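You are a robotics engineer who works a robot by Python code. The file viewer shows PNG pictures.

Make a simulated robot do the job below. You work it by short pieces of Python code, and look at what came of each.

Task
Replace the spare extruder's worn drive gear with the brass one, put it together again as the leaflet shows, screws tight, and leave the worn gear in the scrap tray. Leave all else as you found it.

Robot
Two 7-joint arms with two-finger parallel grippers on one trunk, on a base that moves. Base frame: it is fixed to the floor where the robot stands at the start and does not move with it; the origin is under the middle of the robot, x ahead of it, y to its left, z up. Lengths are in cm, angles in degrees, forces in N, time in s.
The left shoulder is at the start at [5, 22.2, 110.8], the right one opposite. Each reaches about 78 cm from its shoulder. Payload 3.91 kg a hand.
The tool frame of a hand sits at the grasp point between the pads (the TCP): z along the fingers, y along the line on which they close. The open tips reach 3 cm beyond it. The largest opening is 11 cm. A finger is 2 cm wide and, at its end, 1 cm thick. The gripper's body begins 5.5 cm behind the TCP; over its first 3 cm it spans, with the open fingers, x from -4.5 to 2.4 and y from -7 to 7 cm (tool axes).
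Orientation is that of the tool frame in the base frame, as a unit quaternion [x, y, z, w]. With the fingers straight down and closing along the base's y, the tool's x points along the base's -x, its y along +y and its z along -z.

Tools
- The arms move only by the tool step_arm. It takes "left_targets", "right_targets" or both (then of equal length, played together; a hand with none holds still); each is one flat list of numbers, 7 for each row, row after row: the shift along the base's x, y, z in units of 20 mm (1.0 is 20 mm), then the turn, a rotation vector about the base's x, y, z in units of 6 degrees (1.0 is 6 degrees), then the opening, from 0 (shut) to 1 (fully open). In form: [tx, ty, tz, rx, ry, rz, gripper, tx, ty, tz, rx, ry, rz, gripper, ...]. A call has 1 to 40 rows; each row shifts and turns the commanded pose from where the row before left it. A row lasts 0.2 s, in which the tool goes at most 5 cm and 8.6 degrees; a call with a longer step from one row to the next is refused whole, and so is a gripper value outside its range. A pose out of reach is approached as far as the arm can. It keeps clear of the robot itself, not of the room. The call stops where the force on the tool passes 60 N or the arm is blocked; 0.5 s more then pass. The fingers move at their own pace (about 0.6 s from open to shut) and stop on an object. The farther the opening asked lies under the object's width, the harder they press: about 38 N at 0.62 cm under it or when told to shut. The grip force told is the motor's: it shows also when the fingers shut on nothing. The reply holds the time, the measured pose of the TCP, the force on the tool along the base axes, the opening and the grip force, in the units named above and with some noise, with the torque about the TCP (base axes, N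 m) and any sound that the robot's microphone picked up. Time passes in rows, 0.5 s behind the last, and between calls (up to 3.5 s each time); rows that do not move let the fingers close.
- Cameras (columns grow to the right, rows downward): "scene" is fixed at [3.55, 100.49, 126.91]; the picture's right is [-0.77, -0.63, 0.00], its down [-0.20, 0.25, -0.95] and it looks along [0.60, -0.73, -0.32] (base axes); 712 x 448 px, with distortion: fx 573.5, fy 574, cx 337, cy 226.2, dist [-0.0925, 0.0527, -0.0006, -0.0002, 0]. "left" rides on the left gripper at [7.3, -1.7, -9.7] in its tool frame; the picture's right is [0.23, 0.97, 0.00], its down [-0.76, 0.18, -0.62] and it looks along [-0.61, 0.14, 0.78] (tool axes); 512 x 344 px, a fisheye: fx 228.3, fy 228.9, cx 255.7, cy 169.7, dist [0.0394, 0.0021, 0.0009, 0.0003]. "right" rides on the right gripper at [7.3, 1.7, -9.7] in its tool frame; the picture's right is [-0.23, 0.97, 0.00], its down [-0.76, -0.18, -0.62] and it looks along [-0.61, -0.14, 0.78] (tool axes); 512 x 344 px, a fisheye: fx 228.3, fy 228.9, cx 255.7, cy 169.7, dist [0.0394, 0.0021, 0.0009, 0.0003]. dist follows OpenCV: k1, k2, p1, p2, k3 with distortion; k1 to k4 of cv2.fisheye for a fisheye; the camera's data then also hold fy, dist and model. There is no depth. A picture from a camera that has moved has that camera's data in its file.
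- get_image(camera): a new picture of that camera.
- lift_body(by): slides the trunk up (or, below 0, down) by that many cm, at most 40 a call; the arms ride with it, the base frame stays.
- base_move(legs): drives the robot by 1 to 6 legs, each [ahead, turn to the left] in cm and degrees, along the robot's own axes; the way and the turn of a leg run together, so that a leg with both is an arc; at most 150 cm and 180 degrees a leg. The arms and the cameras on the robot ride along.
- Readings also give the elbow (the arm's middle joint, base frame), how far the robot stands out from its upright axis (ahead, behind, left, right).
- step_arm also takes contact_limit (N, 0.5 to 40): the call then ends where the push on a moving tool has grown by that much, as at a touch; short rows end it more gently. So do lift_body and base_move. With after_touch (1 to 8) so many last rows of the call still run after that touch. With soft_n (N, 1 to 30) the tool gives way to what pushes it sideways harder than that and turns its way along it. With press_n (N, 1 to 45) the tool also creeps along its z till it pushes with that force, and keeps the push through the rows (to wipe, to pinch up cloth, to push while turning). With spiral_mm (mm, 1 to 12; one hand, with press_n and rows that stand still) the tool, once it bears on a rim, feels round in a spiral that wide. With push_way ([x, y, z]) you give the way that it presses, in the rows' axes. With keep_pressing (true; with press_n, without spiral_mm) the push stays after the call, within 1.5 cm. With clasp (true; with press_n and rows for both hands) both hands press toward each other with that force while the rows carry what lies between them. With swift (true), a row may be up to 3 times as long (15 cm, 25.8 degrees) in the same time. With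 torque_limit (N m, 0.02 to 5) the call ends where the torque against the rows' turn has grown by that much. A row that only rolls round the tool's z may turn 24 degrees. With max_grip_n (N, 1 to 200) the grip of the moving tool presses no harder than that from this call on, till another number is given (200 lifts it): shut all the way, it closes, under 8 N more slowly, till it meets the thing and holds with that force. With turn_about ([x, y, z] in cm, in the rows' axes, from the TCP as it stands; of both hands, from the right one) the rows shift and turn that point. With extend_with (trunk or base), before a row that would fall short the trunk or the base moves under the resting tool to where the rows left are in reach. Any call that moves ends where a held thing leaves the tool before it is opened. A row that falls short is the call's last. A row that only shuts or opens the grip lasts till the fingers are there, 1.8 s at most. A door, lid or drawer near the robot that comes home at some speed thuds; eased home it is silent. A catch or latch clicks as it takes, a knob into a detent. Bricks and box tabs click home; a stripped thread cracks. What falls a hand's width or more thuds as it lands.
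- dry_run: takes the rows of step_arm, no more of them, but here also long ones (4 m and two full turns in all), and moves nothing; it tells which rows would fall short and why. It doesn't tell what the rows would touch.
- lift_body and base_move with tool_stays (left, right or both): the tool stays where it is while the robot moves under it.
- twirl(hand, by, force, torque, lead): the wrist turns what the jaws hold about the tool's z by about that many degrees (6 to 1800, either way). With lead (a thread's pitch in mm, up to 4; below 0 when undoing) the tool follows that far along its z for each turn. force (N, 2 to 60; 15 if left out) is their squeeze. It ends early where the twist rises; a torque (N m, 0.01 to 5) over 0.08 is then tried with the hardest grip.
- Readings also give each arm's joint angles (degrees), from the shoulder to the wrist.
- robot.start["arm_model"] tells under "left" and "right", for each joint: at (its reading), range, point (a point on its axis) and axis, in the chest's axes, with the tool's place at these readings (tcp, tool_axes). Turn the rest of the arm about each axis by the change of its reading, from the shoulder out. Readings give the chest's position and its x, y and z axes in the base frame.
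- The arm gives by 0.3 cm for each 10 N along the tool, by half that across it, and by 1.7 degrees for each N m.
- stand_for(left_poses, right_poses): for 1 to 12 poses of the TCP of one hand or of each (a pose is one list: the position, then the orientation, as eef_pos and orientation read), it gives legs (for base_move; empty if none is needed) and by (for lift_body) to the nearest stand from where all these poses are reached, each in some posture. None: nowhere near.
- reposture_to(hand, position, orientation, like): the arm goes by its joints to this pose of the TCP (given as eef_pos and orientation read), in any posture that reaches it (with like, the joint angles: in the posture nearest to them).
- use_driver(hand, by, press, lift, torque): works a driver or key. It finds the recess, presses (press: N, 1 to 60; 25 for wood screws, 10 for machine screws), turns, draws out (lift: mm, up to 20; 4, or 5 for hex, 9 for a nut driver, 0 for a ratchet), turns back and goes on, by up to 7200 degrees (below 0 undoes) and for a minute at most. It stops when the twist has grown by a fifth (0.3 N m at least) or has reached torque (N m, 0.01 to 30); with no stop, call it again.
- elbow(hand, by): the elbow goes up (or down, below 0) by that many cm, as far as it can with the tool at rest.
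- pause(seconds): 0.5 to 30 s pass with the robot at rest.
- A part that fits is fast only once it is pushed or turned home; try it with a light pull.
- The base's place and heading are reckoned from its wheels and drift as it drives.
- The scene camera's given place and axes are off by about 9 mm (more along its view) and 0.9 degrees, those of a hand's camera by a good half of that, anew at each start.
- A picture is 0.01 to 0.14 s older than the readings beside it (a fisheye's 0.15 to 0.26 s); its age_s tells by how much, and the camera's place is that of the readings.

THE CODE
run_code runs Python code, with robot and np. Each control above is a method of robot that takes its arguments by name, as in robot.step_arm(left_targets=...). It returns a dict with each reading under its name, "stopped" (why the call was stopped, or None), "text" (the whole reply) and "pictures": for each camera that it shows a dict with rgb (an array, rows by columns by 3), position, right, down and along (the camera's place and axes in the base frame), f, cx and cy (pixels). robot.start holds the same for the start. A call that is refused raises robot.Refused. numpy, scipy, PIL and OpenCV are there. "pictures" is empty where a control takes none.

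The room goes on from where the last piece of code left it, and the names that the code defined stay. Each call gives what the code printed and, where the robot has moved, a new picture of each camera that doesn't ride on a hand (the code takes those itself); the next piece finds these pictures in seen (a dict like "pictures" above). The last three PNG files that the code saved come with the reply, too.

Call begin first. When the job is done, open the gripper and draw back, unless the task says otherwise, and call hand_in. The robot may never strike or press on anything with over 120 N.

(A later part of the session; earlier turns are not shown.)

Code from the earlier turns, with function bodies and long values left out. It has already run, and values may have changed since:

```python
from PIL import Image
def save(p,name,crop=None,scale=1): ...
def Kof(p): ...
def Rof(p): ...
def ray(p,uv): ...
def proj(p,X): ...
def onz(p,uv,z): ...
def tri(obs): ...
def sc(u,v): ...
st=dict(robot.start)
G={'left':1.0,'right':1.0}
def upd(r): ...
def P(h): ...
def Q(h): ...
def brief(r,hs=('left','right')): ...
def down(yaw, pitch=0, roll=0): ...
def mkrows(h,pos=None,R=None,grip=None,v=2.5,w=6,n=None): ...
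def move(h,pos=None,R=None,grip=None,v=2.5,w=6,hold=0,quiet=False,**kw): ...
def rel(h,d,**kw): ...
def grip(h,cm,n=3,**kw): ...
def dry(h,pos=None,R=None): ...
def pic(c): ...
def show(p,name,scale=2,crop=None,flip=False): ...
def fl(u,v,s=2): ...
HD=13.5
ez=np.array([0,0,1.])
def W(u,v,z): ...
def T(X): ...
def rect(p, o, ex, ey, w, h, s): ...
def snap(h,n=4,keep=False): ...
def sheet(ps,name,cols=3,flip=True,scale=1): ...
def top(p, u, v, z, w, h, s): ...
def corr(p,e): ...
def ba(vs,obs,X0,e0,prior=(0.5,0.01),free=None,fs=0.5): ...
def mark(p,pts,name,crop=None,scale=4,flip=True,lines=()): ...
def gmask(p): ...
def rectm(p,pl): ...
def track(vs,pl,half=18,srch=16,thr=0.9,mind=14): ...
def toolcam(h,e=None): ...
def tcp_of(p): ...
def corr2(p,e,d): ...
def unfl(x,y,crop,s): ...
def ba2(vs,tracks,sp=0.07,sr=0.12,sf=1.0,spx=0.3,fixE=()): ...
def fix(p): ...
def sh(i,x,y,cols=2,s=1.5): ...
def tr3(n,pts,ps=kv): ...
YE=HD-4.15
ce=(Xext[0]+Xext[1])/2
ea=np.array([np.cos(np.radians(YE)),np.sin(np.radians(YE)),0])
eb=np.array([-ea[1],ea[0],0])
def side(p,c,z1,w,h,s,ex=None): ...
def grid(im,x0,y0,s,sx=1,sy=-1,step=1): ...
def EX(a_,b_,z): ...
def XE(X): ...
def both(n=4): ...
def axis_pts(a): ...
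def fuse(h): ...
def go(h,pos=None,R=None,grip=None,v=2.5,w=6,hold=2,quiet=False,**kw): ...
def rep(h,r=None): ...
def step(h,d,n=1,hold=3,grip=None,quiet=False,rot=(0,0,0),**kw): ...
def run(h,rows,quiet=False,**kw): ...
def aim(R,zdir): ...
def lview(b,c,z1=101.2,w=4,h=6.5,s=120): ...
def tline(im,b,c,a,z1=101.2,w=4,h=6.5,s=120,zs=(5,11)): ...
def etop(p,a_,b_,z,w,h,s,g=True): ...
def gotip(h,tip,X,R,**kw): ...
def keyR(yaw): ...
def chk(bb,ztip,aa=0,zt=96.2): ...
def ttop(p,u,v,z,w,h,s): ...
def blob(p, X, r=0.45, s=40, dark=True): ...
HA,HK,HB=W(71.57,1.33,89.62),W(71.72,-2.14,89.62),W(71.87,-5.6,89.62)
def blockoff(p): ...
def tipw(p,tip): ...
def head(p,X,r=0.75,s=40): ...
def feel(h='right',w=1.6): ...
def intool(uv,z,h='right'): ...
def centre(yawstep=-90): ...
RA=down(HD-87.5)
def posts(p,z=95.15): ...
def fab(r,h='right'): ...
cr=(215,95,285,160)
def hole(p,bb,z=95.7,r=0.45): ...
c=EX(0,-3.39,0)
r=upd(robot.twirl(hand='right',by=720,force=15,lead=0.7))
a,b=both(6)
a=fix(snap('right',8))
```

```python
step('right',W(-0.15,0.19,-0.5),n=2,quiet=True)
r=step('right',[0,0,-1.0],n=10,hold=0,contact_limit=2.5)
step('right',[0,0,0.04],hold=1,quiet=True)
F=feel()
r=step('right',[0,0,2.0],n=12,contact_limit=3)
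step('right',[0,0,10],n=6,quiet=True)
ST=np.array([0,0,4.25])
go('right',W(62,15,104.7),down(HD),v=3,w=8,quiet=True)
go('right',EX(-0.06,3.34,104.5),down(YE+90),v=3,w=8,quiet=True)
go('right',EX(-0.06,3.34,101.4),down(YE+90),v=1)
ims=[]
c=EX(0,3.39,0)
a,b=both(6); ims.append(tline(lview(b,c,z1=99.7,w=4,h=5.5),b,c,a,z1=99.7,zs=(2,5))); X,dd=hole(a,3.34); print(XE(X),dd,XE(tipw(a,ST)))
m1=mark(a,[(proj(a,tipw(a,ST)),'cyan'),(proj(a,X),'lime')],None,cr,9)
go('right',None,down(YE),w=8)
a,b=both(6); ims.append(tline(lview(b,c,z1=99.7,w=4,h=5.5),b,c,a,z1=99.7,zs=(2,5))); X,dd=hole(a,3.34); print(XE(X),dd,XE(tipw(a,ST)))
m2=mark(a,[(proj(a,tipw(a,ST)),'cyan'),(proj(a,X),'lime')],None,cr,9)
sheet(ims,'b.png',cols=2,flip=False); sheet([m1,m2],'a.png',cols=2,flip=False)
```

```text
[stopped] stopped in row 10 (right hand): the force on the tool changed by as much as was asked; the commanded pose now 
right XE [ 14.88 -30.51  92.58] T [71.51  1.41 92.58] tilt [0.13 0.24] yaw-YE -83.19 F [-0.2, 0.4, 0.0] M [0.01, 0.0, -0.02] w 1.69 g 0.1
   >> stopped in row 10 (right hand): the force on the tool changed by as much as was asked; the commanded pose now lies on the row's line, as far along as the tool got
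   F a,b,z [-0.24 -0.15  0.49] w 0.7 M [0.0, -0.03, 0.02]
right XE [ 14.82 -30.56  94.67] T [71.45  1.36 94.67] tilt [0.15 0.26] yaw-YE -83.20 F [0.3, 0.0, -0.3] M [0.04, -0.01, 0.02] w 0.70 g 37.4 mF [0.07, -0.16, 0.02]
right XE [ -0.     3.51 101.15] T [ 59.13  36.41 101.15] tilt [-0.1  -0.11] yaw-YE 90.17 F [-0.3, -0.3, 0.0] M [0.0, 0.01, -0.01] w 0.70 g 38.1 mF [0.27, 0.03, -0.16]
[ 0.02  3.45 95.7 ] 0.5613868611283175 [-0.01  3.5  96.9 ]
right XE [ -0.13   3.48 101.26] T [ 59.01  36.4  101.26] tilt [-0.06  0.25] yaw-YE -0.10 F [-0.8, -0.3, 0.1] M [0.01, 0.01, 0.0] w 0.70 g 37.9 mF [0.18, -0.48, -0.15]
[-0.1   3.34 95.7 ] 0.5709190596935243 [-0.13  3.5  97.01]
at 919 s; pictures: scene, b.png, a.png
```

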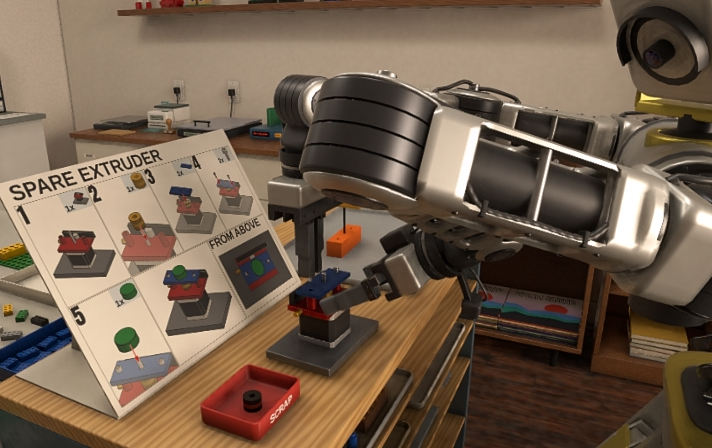

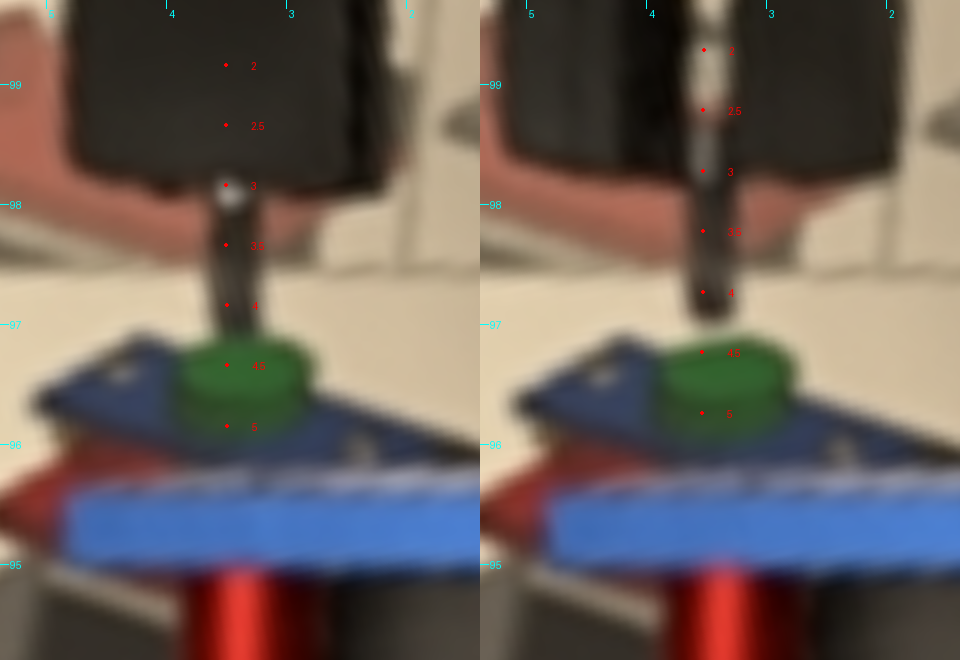

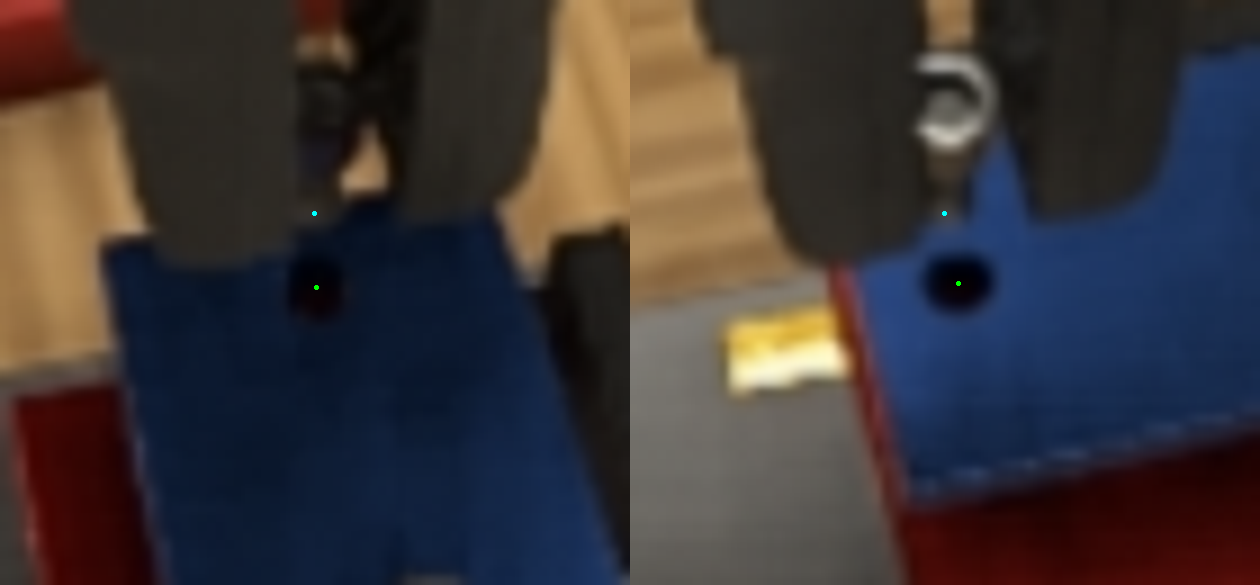

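```python
step('right',ea*0.02-eb*0.13-ez*0.9,n=3)
r=step('right',[0,0,-1.6],n=16,hold=0,contact_limit=2)
a,b=both(6); Image.fromarray(lview(b,c,z1=99.7,w=4,h=5.5)).save('b.png'); print(XE(tipw(a,ST)))
```

```text
right XE [ -0.1    3.33 100.32] T [ 59.02  36.25 100.32] tilt [-0.02  0.22] yaw-YE -0.18 F [0.2, 0.4, 0.1] M [-0.04, 0.03, -0.02] w 0.70 g 38.3 mF [0.09, 0.14, -0.13]
   [stopped] stopped in row 14 (right hand): the force on the tool changed by as much as was asked; the commanded pose now 
right XE [-0.03  3.32 99.1 ] T [59.09 36.23 99.1 ] tilt [-0.08  0.35] yaw-YE -0.15 F [-0.6, -0.4, 0.7] M [0.03, 0.01, -0.04] w 0.70 g 37.9
   >> stopped in row 14 (right hand): the force on the tool changed by as much as was asked; the commanded pose now lies on the row's line, as far along as the tool got
[-0.04  3.35 94.85]
at 923 s; pictures: scene, b.png
```

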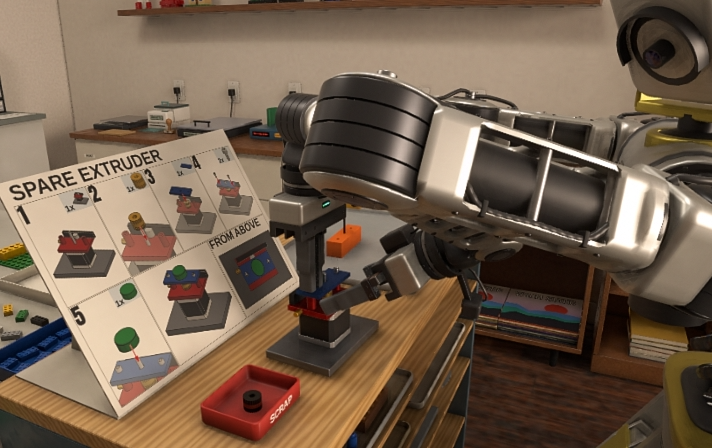

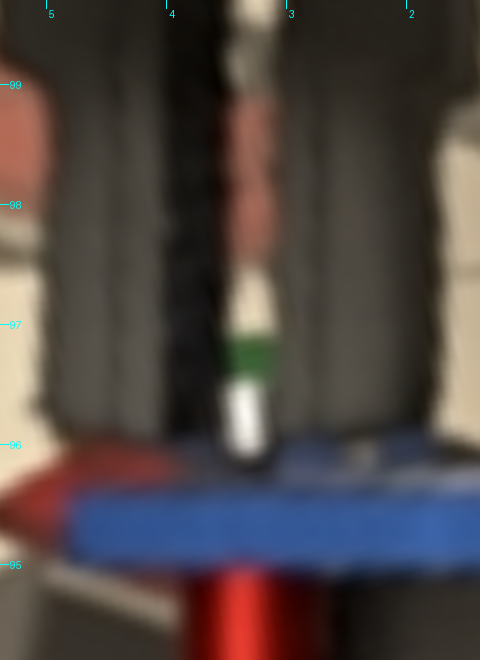

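```python
step('right',[0,0,0],grip=1.6/11,hold=4,quiet=True)
step('right',[0,0,0],rot=(0,0,90),n=8)
F=feel()
step('right',[0,0,-0.04],hold=3)
r=upd(robot.twirl(hand='right',by=1560,force=15,lead=0.7)); rep('right',r); print(r['time_s'])
G['right']=st['right_width']/11
step('right',[0,0,3],n=4,grip=1.7/11,quiet=True)
a,b=both(6); Image.fromarray(grid(side(b,ce,98.5,10,5,120),-5,98.5,120)).save('b.png')
```

```text
right XE [-0.09  3.36 99.03] T [59.03 36.27 99.03] tilt [-0.45  0.01] yaw-YE 89.77 F [0.1, 0.4, 0.4] M [0.0, -0.03, 0.01] w 1.61 g 0.1 mF [-0.11, 0.09, -0.16]
   F a,b,z [1.72 0.09 0.26] w 0.66 M [-0.02, -0.08, -0.01]
right XE [-0.06  3.36 99.03] T [59.06 36.27 99.03] tilt [-0.37 -0.04] yaw-YE 89.73 F [0.7, -0.4, 0.9] M [0.02, -0.03, 0.01] w 0.66 g 38.1 mF [1.28, 0.32, 0.5]
right XE [-0.12  3.32 98.91] T [59.   36.23 98.91] tilt [-0.21 -0.49] yaw-YE -106.61 F [0.8, -0.2, -0.4] M [-0.01, -0.02, 0.01] w 1.42 g 0.0 mF [-0.14, 0.01, -0.03]
   >> fingers rolled: 890.0 | strokes: 10
989.4
at 991 s; pictures: scene, b.png
```

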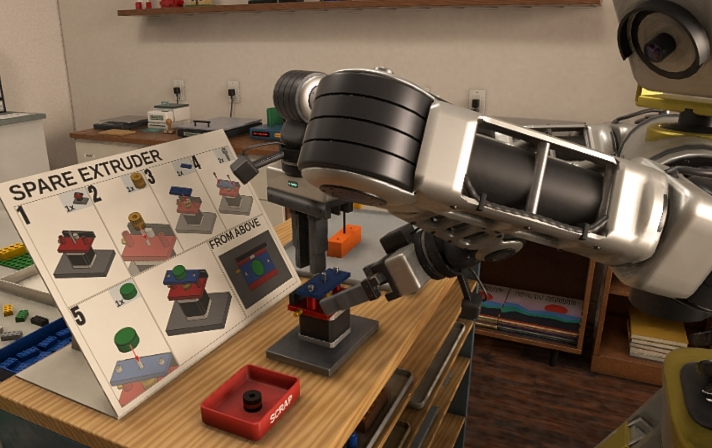

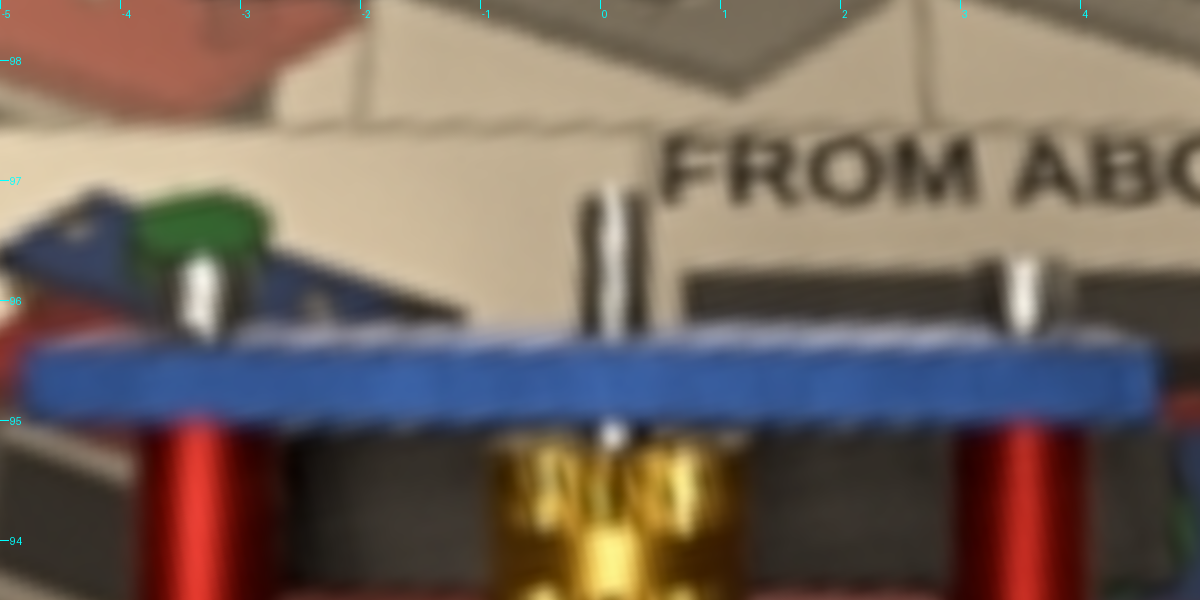

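```python
print(st['right_joint angles'])
j7=st['right_joint angles'][6]
step('right',[0,0,3],n=2,quiet=True,grip=3.4/11)
if j7<-100: step('right',[0,0,0],rot=(0,0,-160),n=10,quiet=True)
go('right',W(64,15,104.7),down(HD+50),v=3,w=8,quiet=True); print(st['right_joint angles'])
K4=[]
for (u,v,z,yaw) in [(70,0,102.5,HD+60),(69.5,0,102.5,HD-55),(68,2,103,HD)]:
    go('right',W(u,v,z),down(yaw),v=3,w=8,quiet=True,grip=7/11); K4.append(fix(snap('right',6)))
sheet([ttop(p,71.7,-2.1,96.15,10,10,45) for p in K4],'b.png',flip=False)
for p in K4: print([np.round(T(blob(p,X)[0])[:2],2).tolist() for X in (HA,HB)])
```

```text
[85.3, -20.8, -55.4, 47.4, 60.5, -113.0, 172.4]
[99.3, 18.3, -79.2, 69.9, 93.9, -106.1, 3.7]
[[71.46, 1.22], [71.77, -5.69]]
[[71.51, 1.38], [71.8, -5.12]]
[[71.46, 1.41], [72.3, -5.48]]
at 1004 s; pictures: scene, b.png
```

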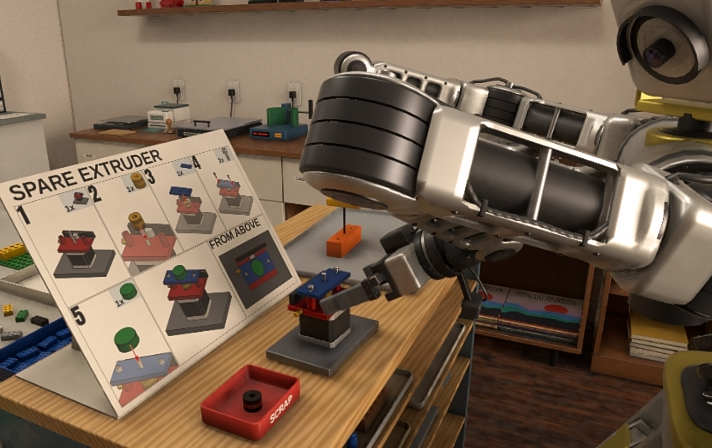

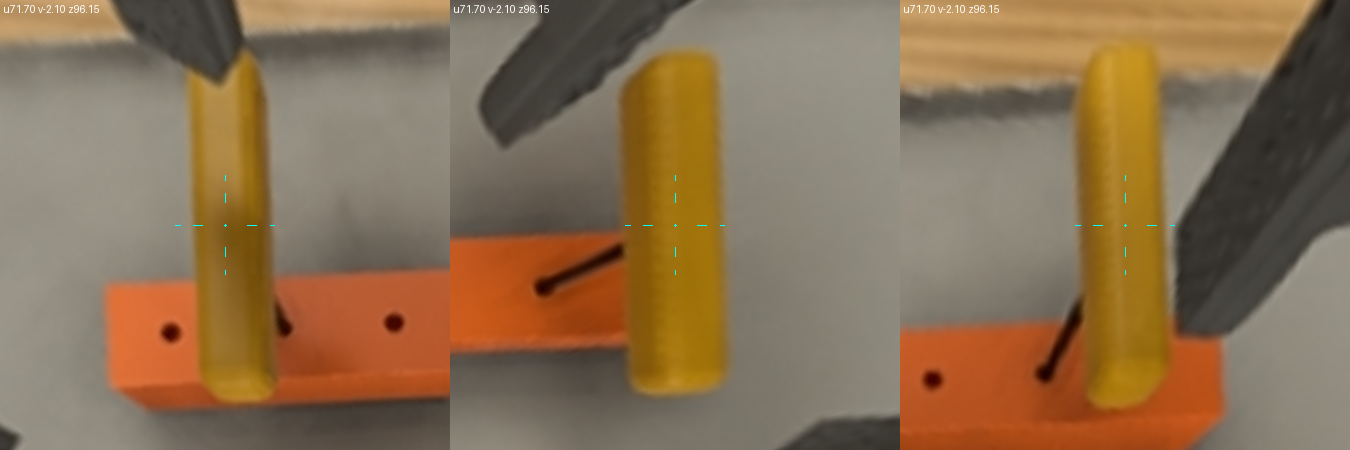

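```python
hc=W(71.78,-2.17,96.15); ax=W(0.07,0.0,6.5); ax/=np.linalg.norm(ax)
Rk=aim(down(HD+1.9),-ax)
go('right',hc+ax*6.5,Rk,grip=3.4/11,quiet=True)
go('right',hc+ax*0.7,Rk,v=1,contact_limit=5)
step('right',[0,0,0],grip=0,hold=5)
KEY_REST=fuse('right')
step('right',ax*1.0,n=4,contact_limit=6)
step('right',ax*4.0,n=6,contact_limit=6)
a=fix(snap('right',6)); BL2=a
TIP=np.array([0,0,10.22])
mark(a,[(proj(a,tipw(a,TIP)),'cyan')],'a.png',(215,70,285,135),12)
go('right',W(70,0,110),down(HD),quiet=True)
go('right',EX(-0.06,-3.42,110),down(YE),v=3,quiet=True)
go('right',EX(-0.06,-3.42,107.8),down(YE))
a1,b1=both()
go('right',EX(-0.06,-3.42,107.8),down(YE+90),w=8)
a2,b2=both()
c=EX(0,-3.39,0)
sheet([tline(lview(b,c),b,c,a) for a,b in((a1,b1),(a2,b2))],'b.png',cols=2,flip=False)
```

```text
right XE [ 15.44 -34.06  96.82] T [71.81 -2.17 96.82] tilt [-0.63 -0.19] yaw-YE 5.96 F [-0.3, 0.1, 0.1] M [0.0, -0.03, -0.01] w 3.43 g 0.0 mF [0.04, -0.05, 0.39]
right XE [ 15.44 -34.01  96.78] T [71.82 -2.12 96.78] tilt [-0.66 -0.24] yaw-YE 5.54 F [0.7, 0.2, 0.4] M [0.01, 0.0, -0.02] w 1.49 g 38.0 mF [0.0, 0.2, 0.08]
right XE [ 15.35 -34.12  97.74] T [71.72 -2.22 97.74] tilt [-0.63 -0.23] yaw-YE 5.58 F [-0.9, 0.2, -0.6] M [0.01, 0.03, 0.01] w 1.49 g 37.6 mF [-0.28, 0.2, -0.31]
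right XE [ 15.35 -34.05 101.78] T [ 71.73  -2.15 101.78] tilt [-0.64 -0.26] yaw-YE 5.56 F [0.2, 0.5, -0.5] M [-0.03, -0.01, 0.02] w 1.49 g 38.3 mF [0.06, -0.18, -0.31]
right XE [ -0.08  -3.39 107.83] T [ 58.55  29.55 107.83] tilt [0.21 0.12] yaw-YE 0.03 F [0.3, 0.3, -0.2] M [-0.01, 0.01, 0.03] w 1.49 g 38.0 mF [0.39, 0.36, -0.55]
right XE [ -0.08  -3.34 107.86] T [ 58.56  29.6  107.86] tilt [-0.14 -0.06] yaw-YE 89.92 F [0.6, 0.3, -0.8] M [-0.04, 0.01, 0.0] w 1.49 g 37.7 mF [-0.28, -0.19, -0.28]
at 1021 s; pictures: scene, a.png, b.png
```

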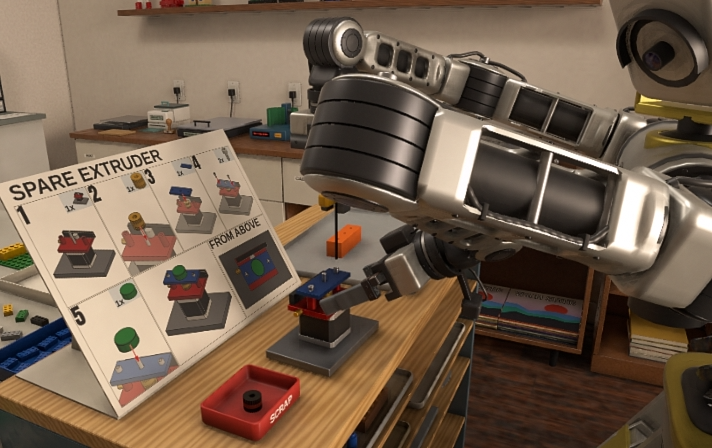

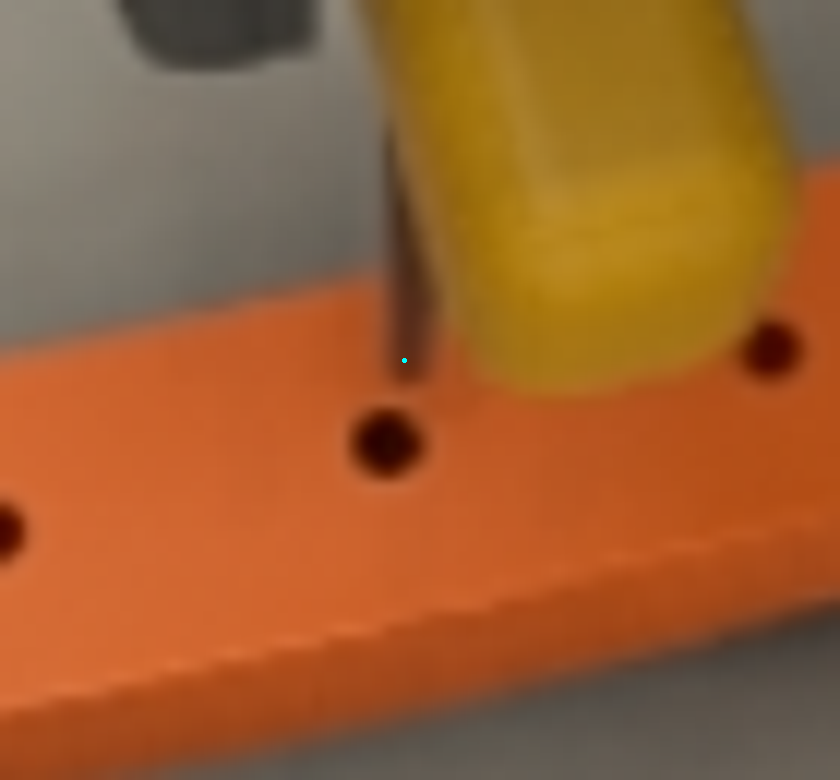

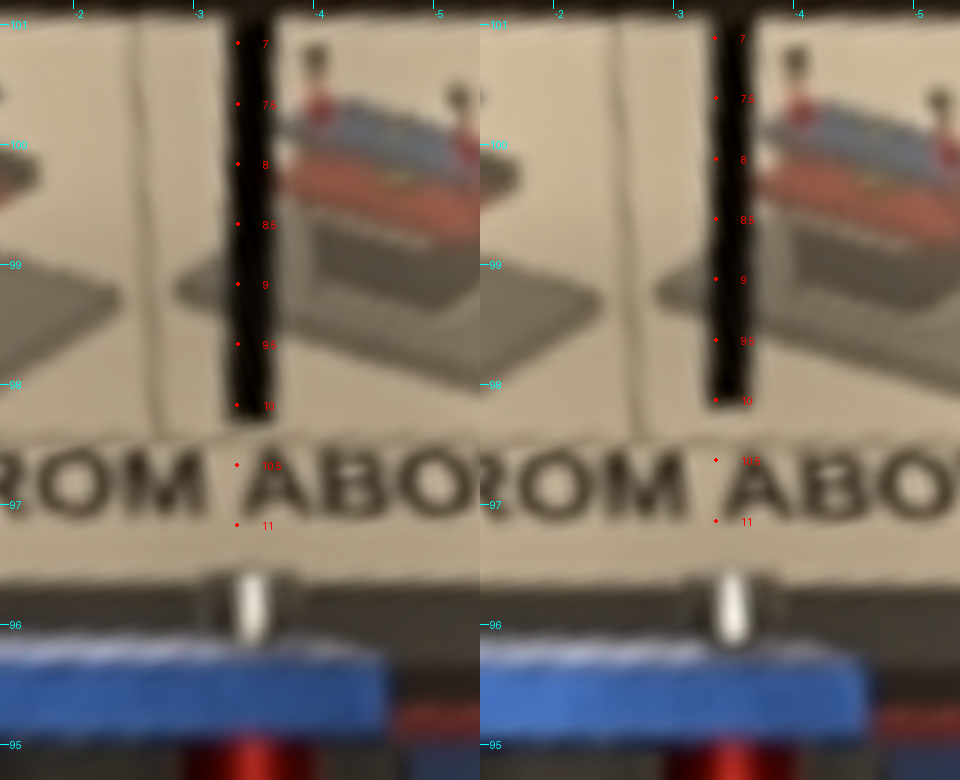

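```python
TIP=np.array([0.03,-0.02,10.12])
step('right',[0,0,-0.9],n=3)
a,b=chk(-3.42,96.85,aa=-0.06,zt=96.33)
```

```text
right XE [ -0.1   -3.27 107.  ] T [ 58.54  29.66 107.  ] tilt [-0.17 -0.1 ] yaw-YE 89.76 F [0.4, 0.0, -0.4] M [0.01, 0.0, 0.0] w 1.49 g 37.5 mF [0.01, 0.09, -0.44]
at 1023 s; pictures: scene, a.png
```

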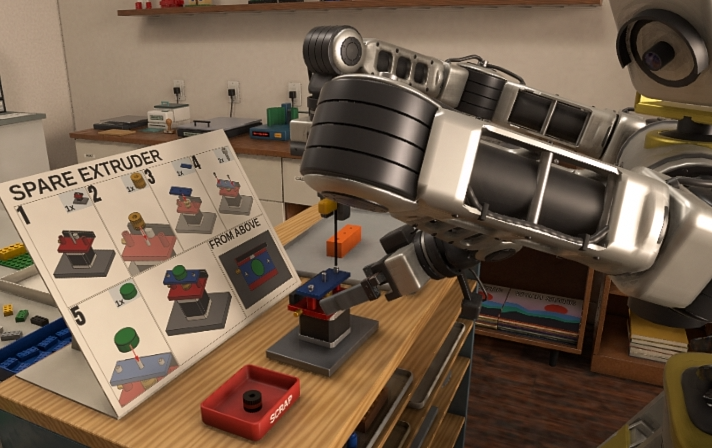

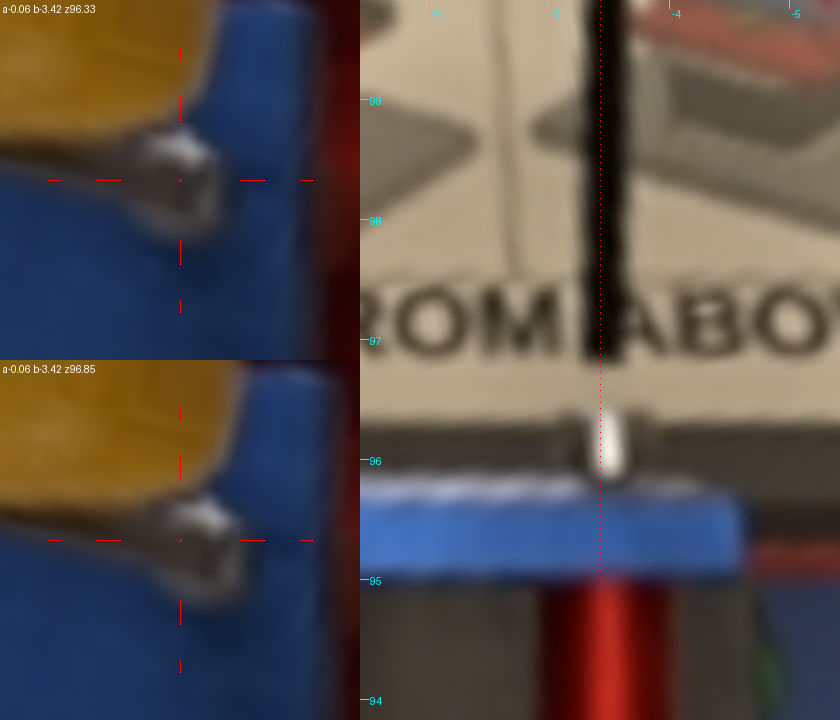

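```python
r=upd(robot.use_driver(hand='right',by=1080,press=10,lift=5)); rep('right',r); print(r['time_s'],st['right_joint angles'])
r=upd(robot.pause(seconds=0.5))
a,b=both(6); Image.fromarray(grid(side(b,ce,98.5,10,5,120),-5,98.5,120)).save('b.png')
```

```text
right XE [ -0.06  -3.39 106.57] T [ 58.57  29.54 106.57] tilt [ 0.21 -0.46] yaw-YE -77.33 F [-1.3, 0.8, -0.4] M [-0.01, -0.02, 0.02] w 1.49 g 38.1
   >> turned: 885.0
1083.1 [103.4, -2.4, -79.5, 63.0, 97.4, -105.1, 149.7]
at 1084 s; pictures: scene, b.png
```

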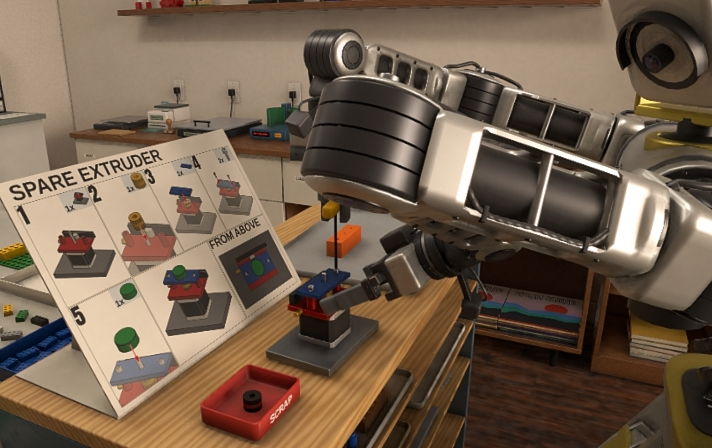

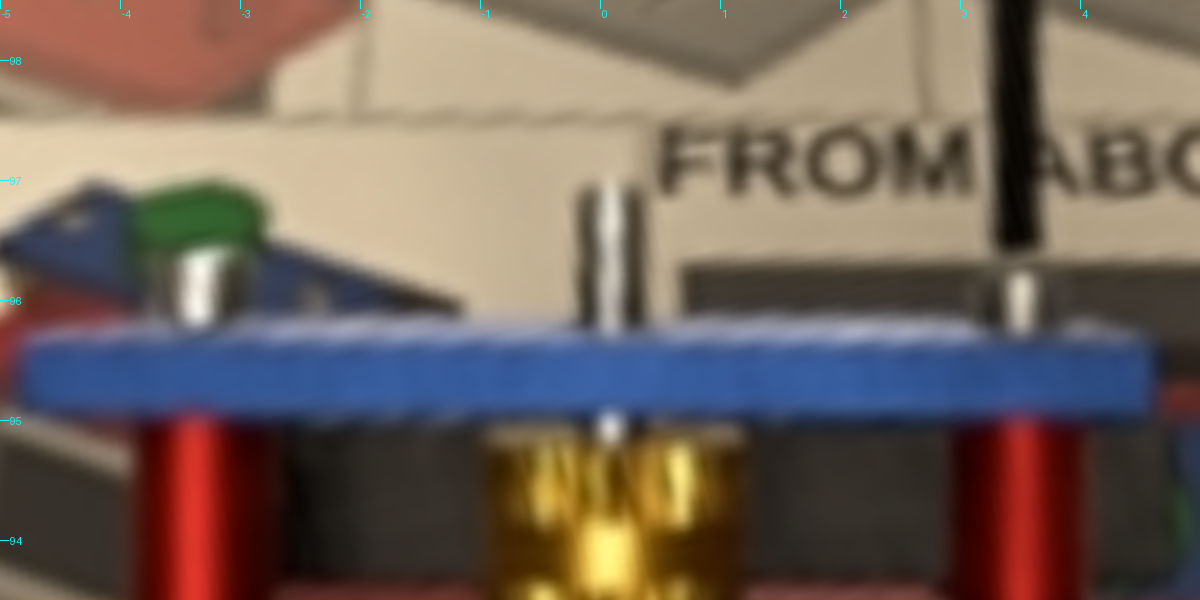

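```python
step('right',[0,0,0.4],quiet=True)
step('right',[0,0,0],rot=(0,0,80),n=6,quiet=True)
gotip('right',TIP,EX(-0.08,-3.42,96.75),down(YE+90),v=0.5,w=8)
a,b=chk(-3.42,96.75,aa=-0.06,zt=96.2)
```

```text
right XE [ -0.04  -3.39 106.78] T [ 58.59  29.54 106.78] tilt [0.28 0.16] yaw-YE 89.97 F [0.3, 0.6, -0.6] M [-0.02, -0.02, 0.01] w 1.49 g 37.9 mF [-0.08, 0.35, -0.13]
at 1089 s; pictures: scene, a.png
```

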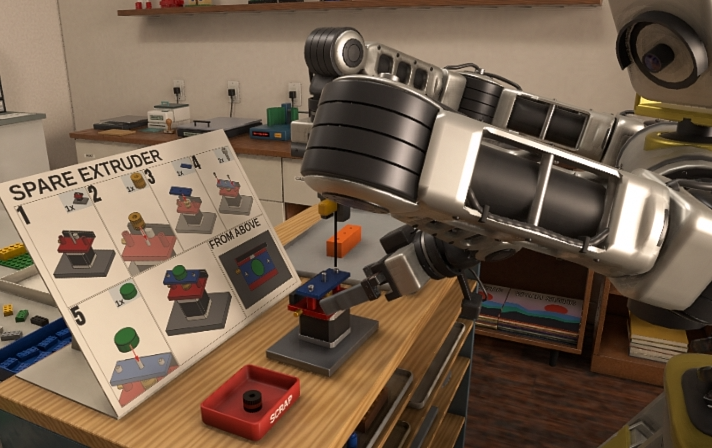

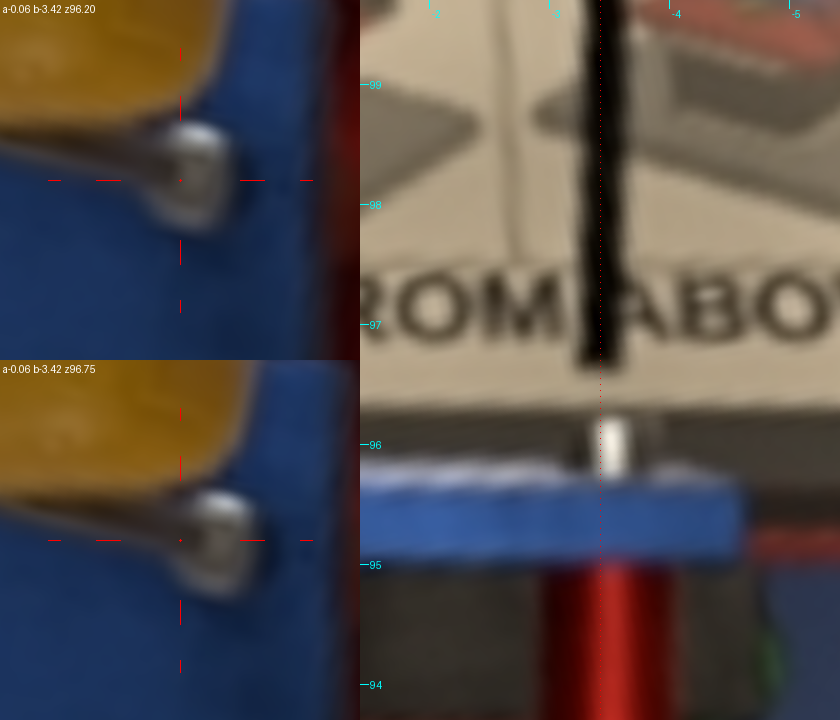

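```python
step('right',-eb*0.08-ea*0.04,quiet=True)
r=upd(robot.use_driver(hand='right',by=360,press=10,lift=5)); rep('right',r); print(r['time_s'],st['right_joint angles'])
r=upd(robot.pause(seconds=0.5))
a,b=both(6); Image.fromarray(grid(side(b,ce,98.5,10,5,120),-5,98.5,120)).save('b.png')
```

```text
right XE [ -0.06  -3.49 106.09] T [ 58.57  29.44 106.09] tilt [ 0.94 -0.26] yaw-YE -45.13 F [1.8, -0.1, -0.7] M [-0.01, 0.0, 0.21] w 1.50 g 37.8
   >> turned: 98.0 | stopped: the twist has grown
1106.1 [103.2, -1.7, -79.6, 64.4, 96.9, -104.5, 118.1]
at 1107 s; pictures: scene, b.png
```

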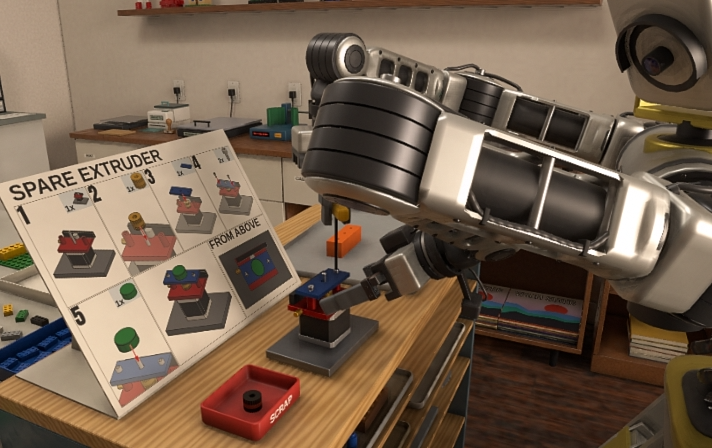

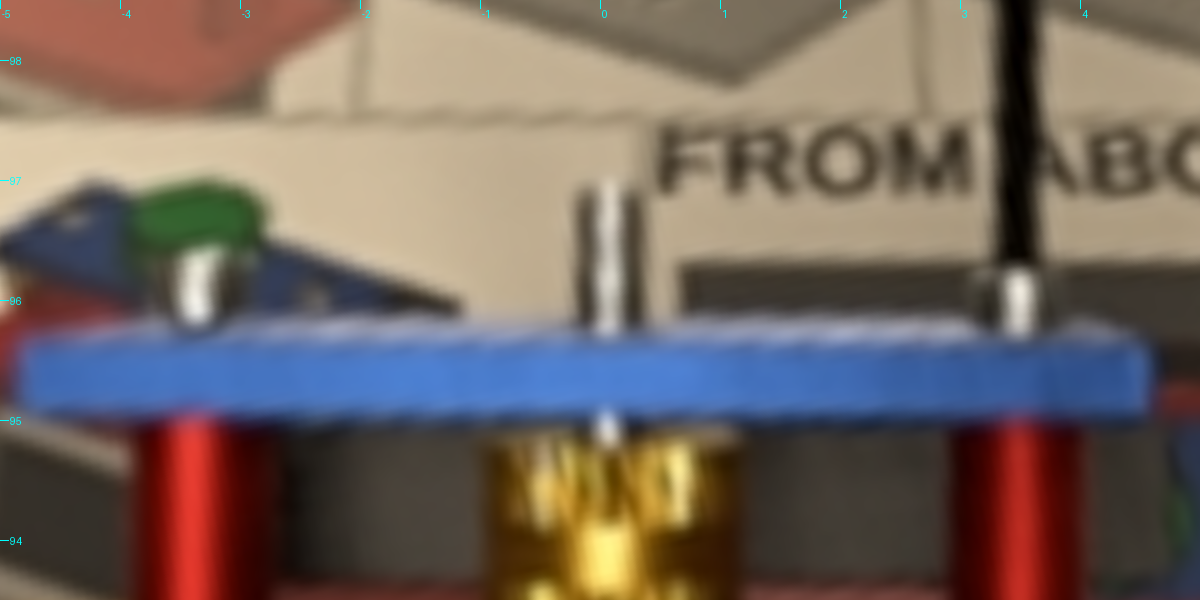

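```python
def mz(n=4):
    v=[]
    for i in range(n):
        r=upd(robot.pause(seconds=0.5)); v.append(st['right_moment'][2])
    return np.mean(v),r
def yaw():
    m=fuse('right')[1].as_matrix(); return np.degrees(np.arctan2(-m[0,1],m[1,1]))-YE
def snug(lim=0.5,stepdeg=2,nmax=14):
    m,r=mz(); print('start',round(m,3),round(yaw(),1),fab(r))
    z=Q('right').apply([0,0,1])
    for i in range(nmax):
        step('right',[0,0,0],rot=z*stepdeg,hold=2,quiet=True)
        m,r=mz(3); print(i,round(m,3),round(yaw(),1),fab(r),st['right_width'],[l for l in r['text'].split('\n') if 'heard' in l])
        if m>lim: break
step('right',[0,0,-0.12],hold=3)
snug(0.42,2,8)
```

```text
right XE [ -0.06  -3.5  106.09] T [ 58.57  29.43 106.09] tilt [ 0.94 -0.22] yaw-YE -45.12 F [0.8, 0.1, 4.0] M [-0.05, -0.01, 0.24] w 1.50 g 38.1 mF [1.21, -0.25, 3.49]
start 0.268 -45.1 [ 1.13 -0.33  4.15]
0 0.73 -46.4 [2.61 0.07 2.57] 1.53 []
at 1112 s; pictures: scene
```

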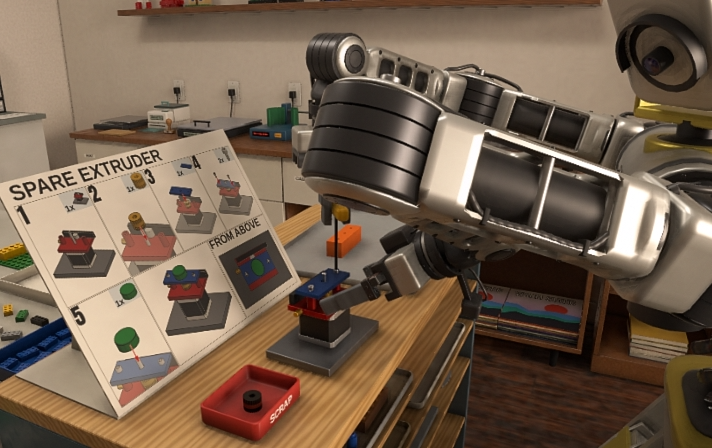

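```python
z=Q('right').apply([0,0,1])
step('right',[0,0,0.1],rot=-z*3.2,n=2,hold=3)
step('right',[0,0,1.0],n=8,contact_limit=6)
step('right',[0,0,1.5],n=2,quiet=True)
gotip('right',TIP,EX(-0.08,3.34,98.6),down(YE+90),v=1,w=8)
gotip('right',TIP,EX(-0.08,3.34,96.9),down(YE+90),v=0.5)
a,b=chk(3.34,96.9,aa=-0.06,zt=96.35)
Image.fromarray(grid(side(b,ce,98.5,10,5,120),-5,98.5,120)).save('b.png')
```

```text
right XE [ -0.07  -3.49 106.05] T [ 58.56  29.44 106.05] tilt [ 0.79 -0.19] yaw-YE -44.18 F [-0.4, -0.1, 0.4] M [-0.03, 0.01, 0.29] w 1.50 g 37.8 mF [0.51, -0.59, 0.25]
   [stopped] stopped in row 4 (right hand): the force on the tool changed by as much as was asked; the commanded pose now l
right XE [  0.06  -3.6  106.1 ] T [ 58.67  29.33 106.1 ] tilt [ 0.67 -0.16] yaw-YE -44.28 F [-0.1, -0.1, 0.0] M [-0.02, 0.11, 0.15] w 1.50 g 37.7
   >> stopped in row 4 (right hand): the force on the tool changed by as much as was asked; the commanded pose now lies on the row's line, as far along as the tool got
right XE [ -0.3    3.23 109.49] T [ 58.81  36.16 109.49] tilt [-0.31  0.35] yaw-YE 90.14 F [-1.4, 0.3, 0.0] M [0.01, 0.01, 0.02] w 1.50 g 38.2 mF [0.09, 0.01, -0.43]
right XE [ -0.15   3.33 107.06] T [ 58.97  36.25 107.06] tilt [ 0.06 -0.09] yaw-YE 90.00 F [-0.4, -0.5, -0.6] M [-0.01, -0.01, -0.02] w 1.50 g 37.7 mF [0.01, 0.4, -0.46]
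at 1121 s; pictures: scene, a.png, b.png
```

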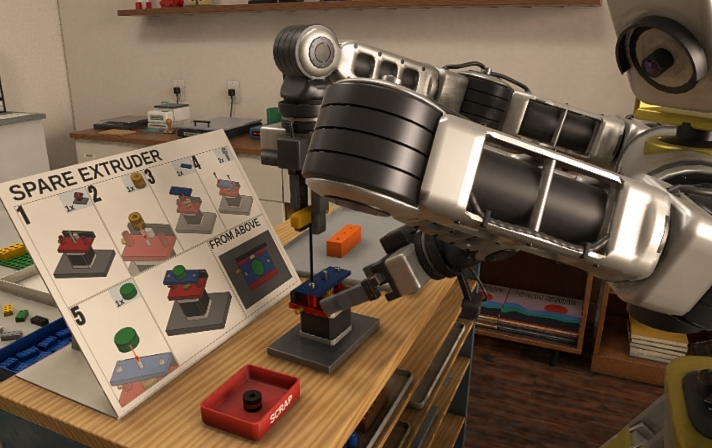

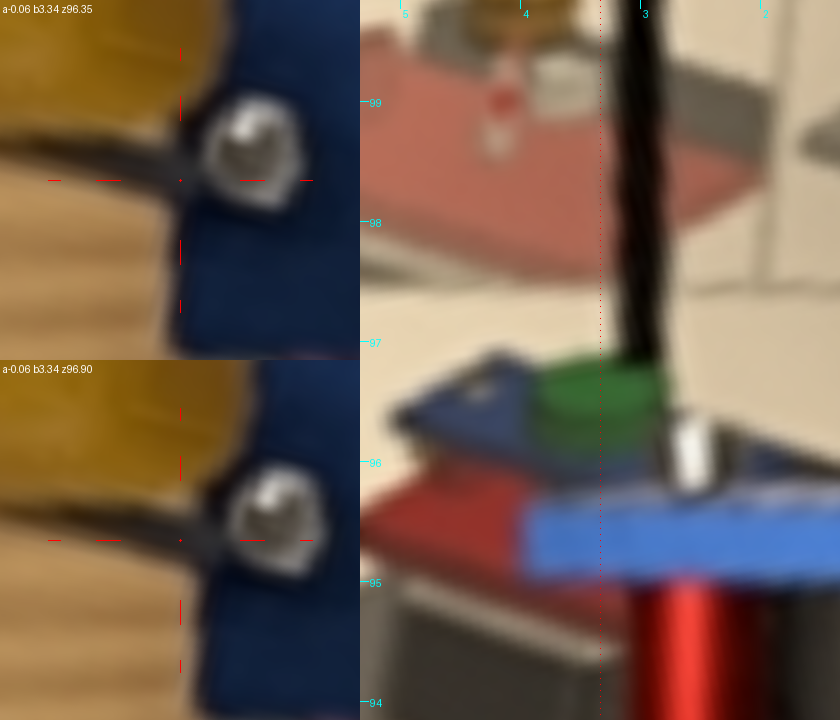

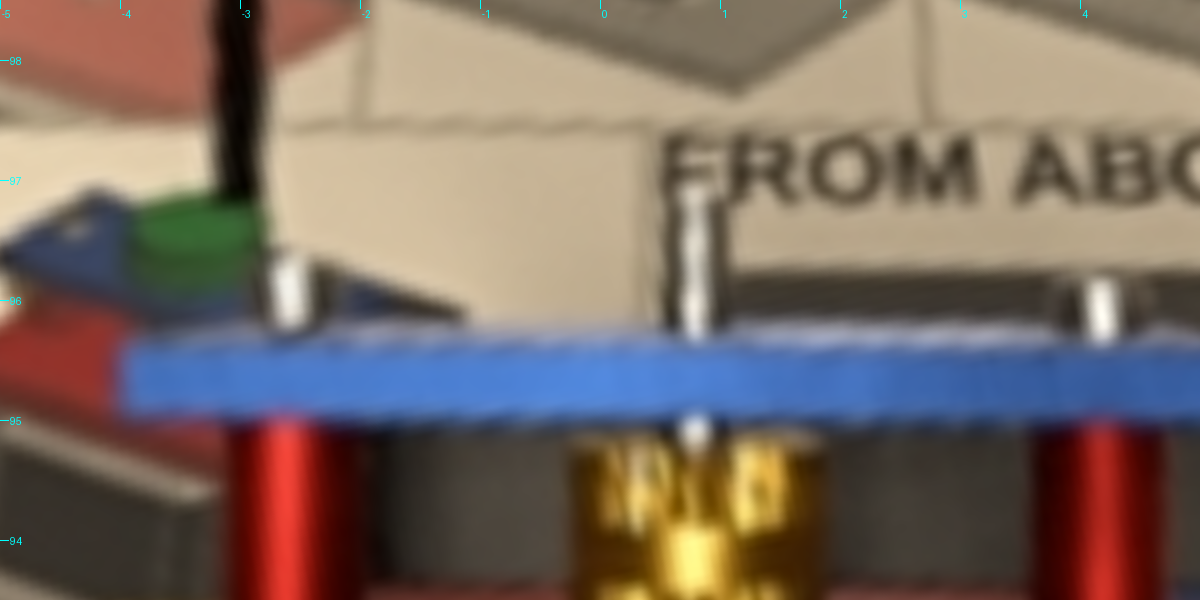

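```python
step('right',[0,0,1.2],n=2,quiet=True)
NV=[]
for aa,bb,yw in [(2.5,-0.7,0),(0,1.5,90),(-2,-0.7,-60)]:
    go('right',EX(aa,bb,108.6),down(YE+yw),w=8,quiet=True); NV.append(both(6))
sheet([etop(a,0,-0.7,95.7,12,6,70) for a,b in NV],'a.png',cols=1,flip=False)
show(NV[0][1],'b.png',flip=True)
```

```text
at 1132 s; pictures: scene, a.png, b.png
```

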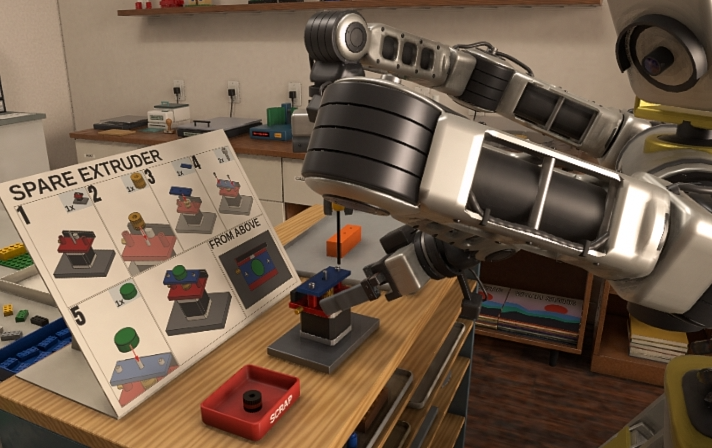

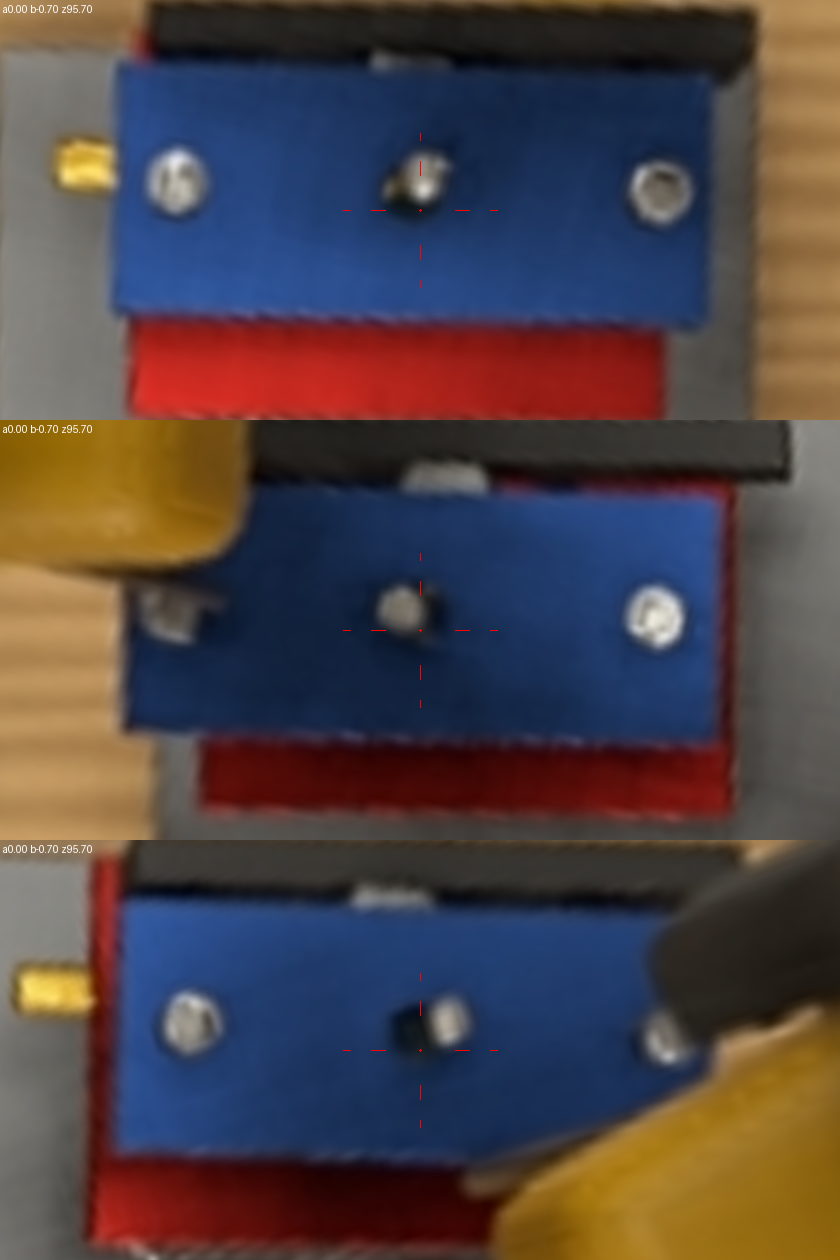

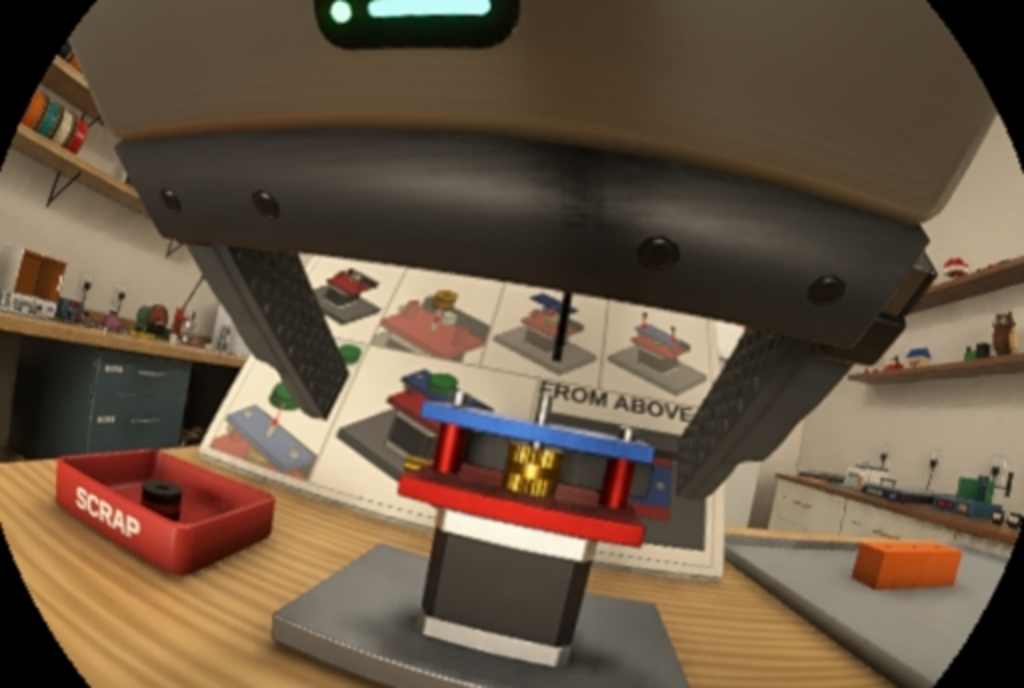

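```python
ce0,YE0=ce.copy(),YE
ce=EX(0.24,-0.66,96.2); YE=YE0-1.25
ea=np.array([np.cos(np.radians(YE)),np.sin(np.radians(YE)),0]);eb=np.array([-ea[1],ea[0],0])
ims=[];c=EX(0,3.38,0)
for yw in (0,90,180):
    go('right',EX(0,3.38,107.9),down(YE+yw),w=8); a,b=both(6); ims.append(tline(lview(b,c),b,c,a))
sheet(ims,'b.png',cols=3,flip=False)
mark(a,[(proj(a,tipw(a,TIP)),'cyan')],'a.png',(215,70,285,135),12);
```

```text
right XE [ -0.09   3.37 107.92] T [ 59.29  35.61 107.92] tilt [-0.09  0.04] yaw-YE 0.30 F [0.5, -0.8, 0.5] M [0.0, -0.03, 0.01] w 1.50 g 37.9 mF [0.25, 0.03, 0.22]
right XE [  0.13   3.4  107.83] T [ 59.52  35.61 107.83] tilt [-0.08  0.1 ] yaw-YE 89.77 F [0.2, -0.7, -0.1] M [-0.02, -0.02, 0.0] w 1.50 g 38.2 mF [0.3, 0.08, -0.86]
right XE [ -0.11   3.41 108.  ] T [ 59.28  35.65 108.  ] tilt [0.02 0.19] yaw-YE -179.92 F [-0.5, 0.2, 0.6] M [-0.03, -0.03, 0.02] w 1.50 g 38.7 mF [0.08, -0.06, -0.38]
at 1140 s; pictures: scene, b.png, a.png
```

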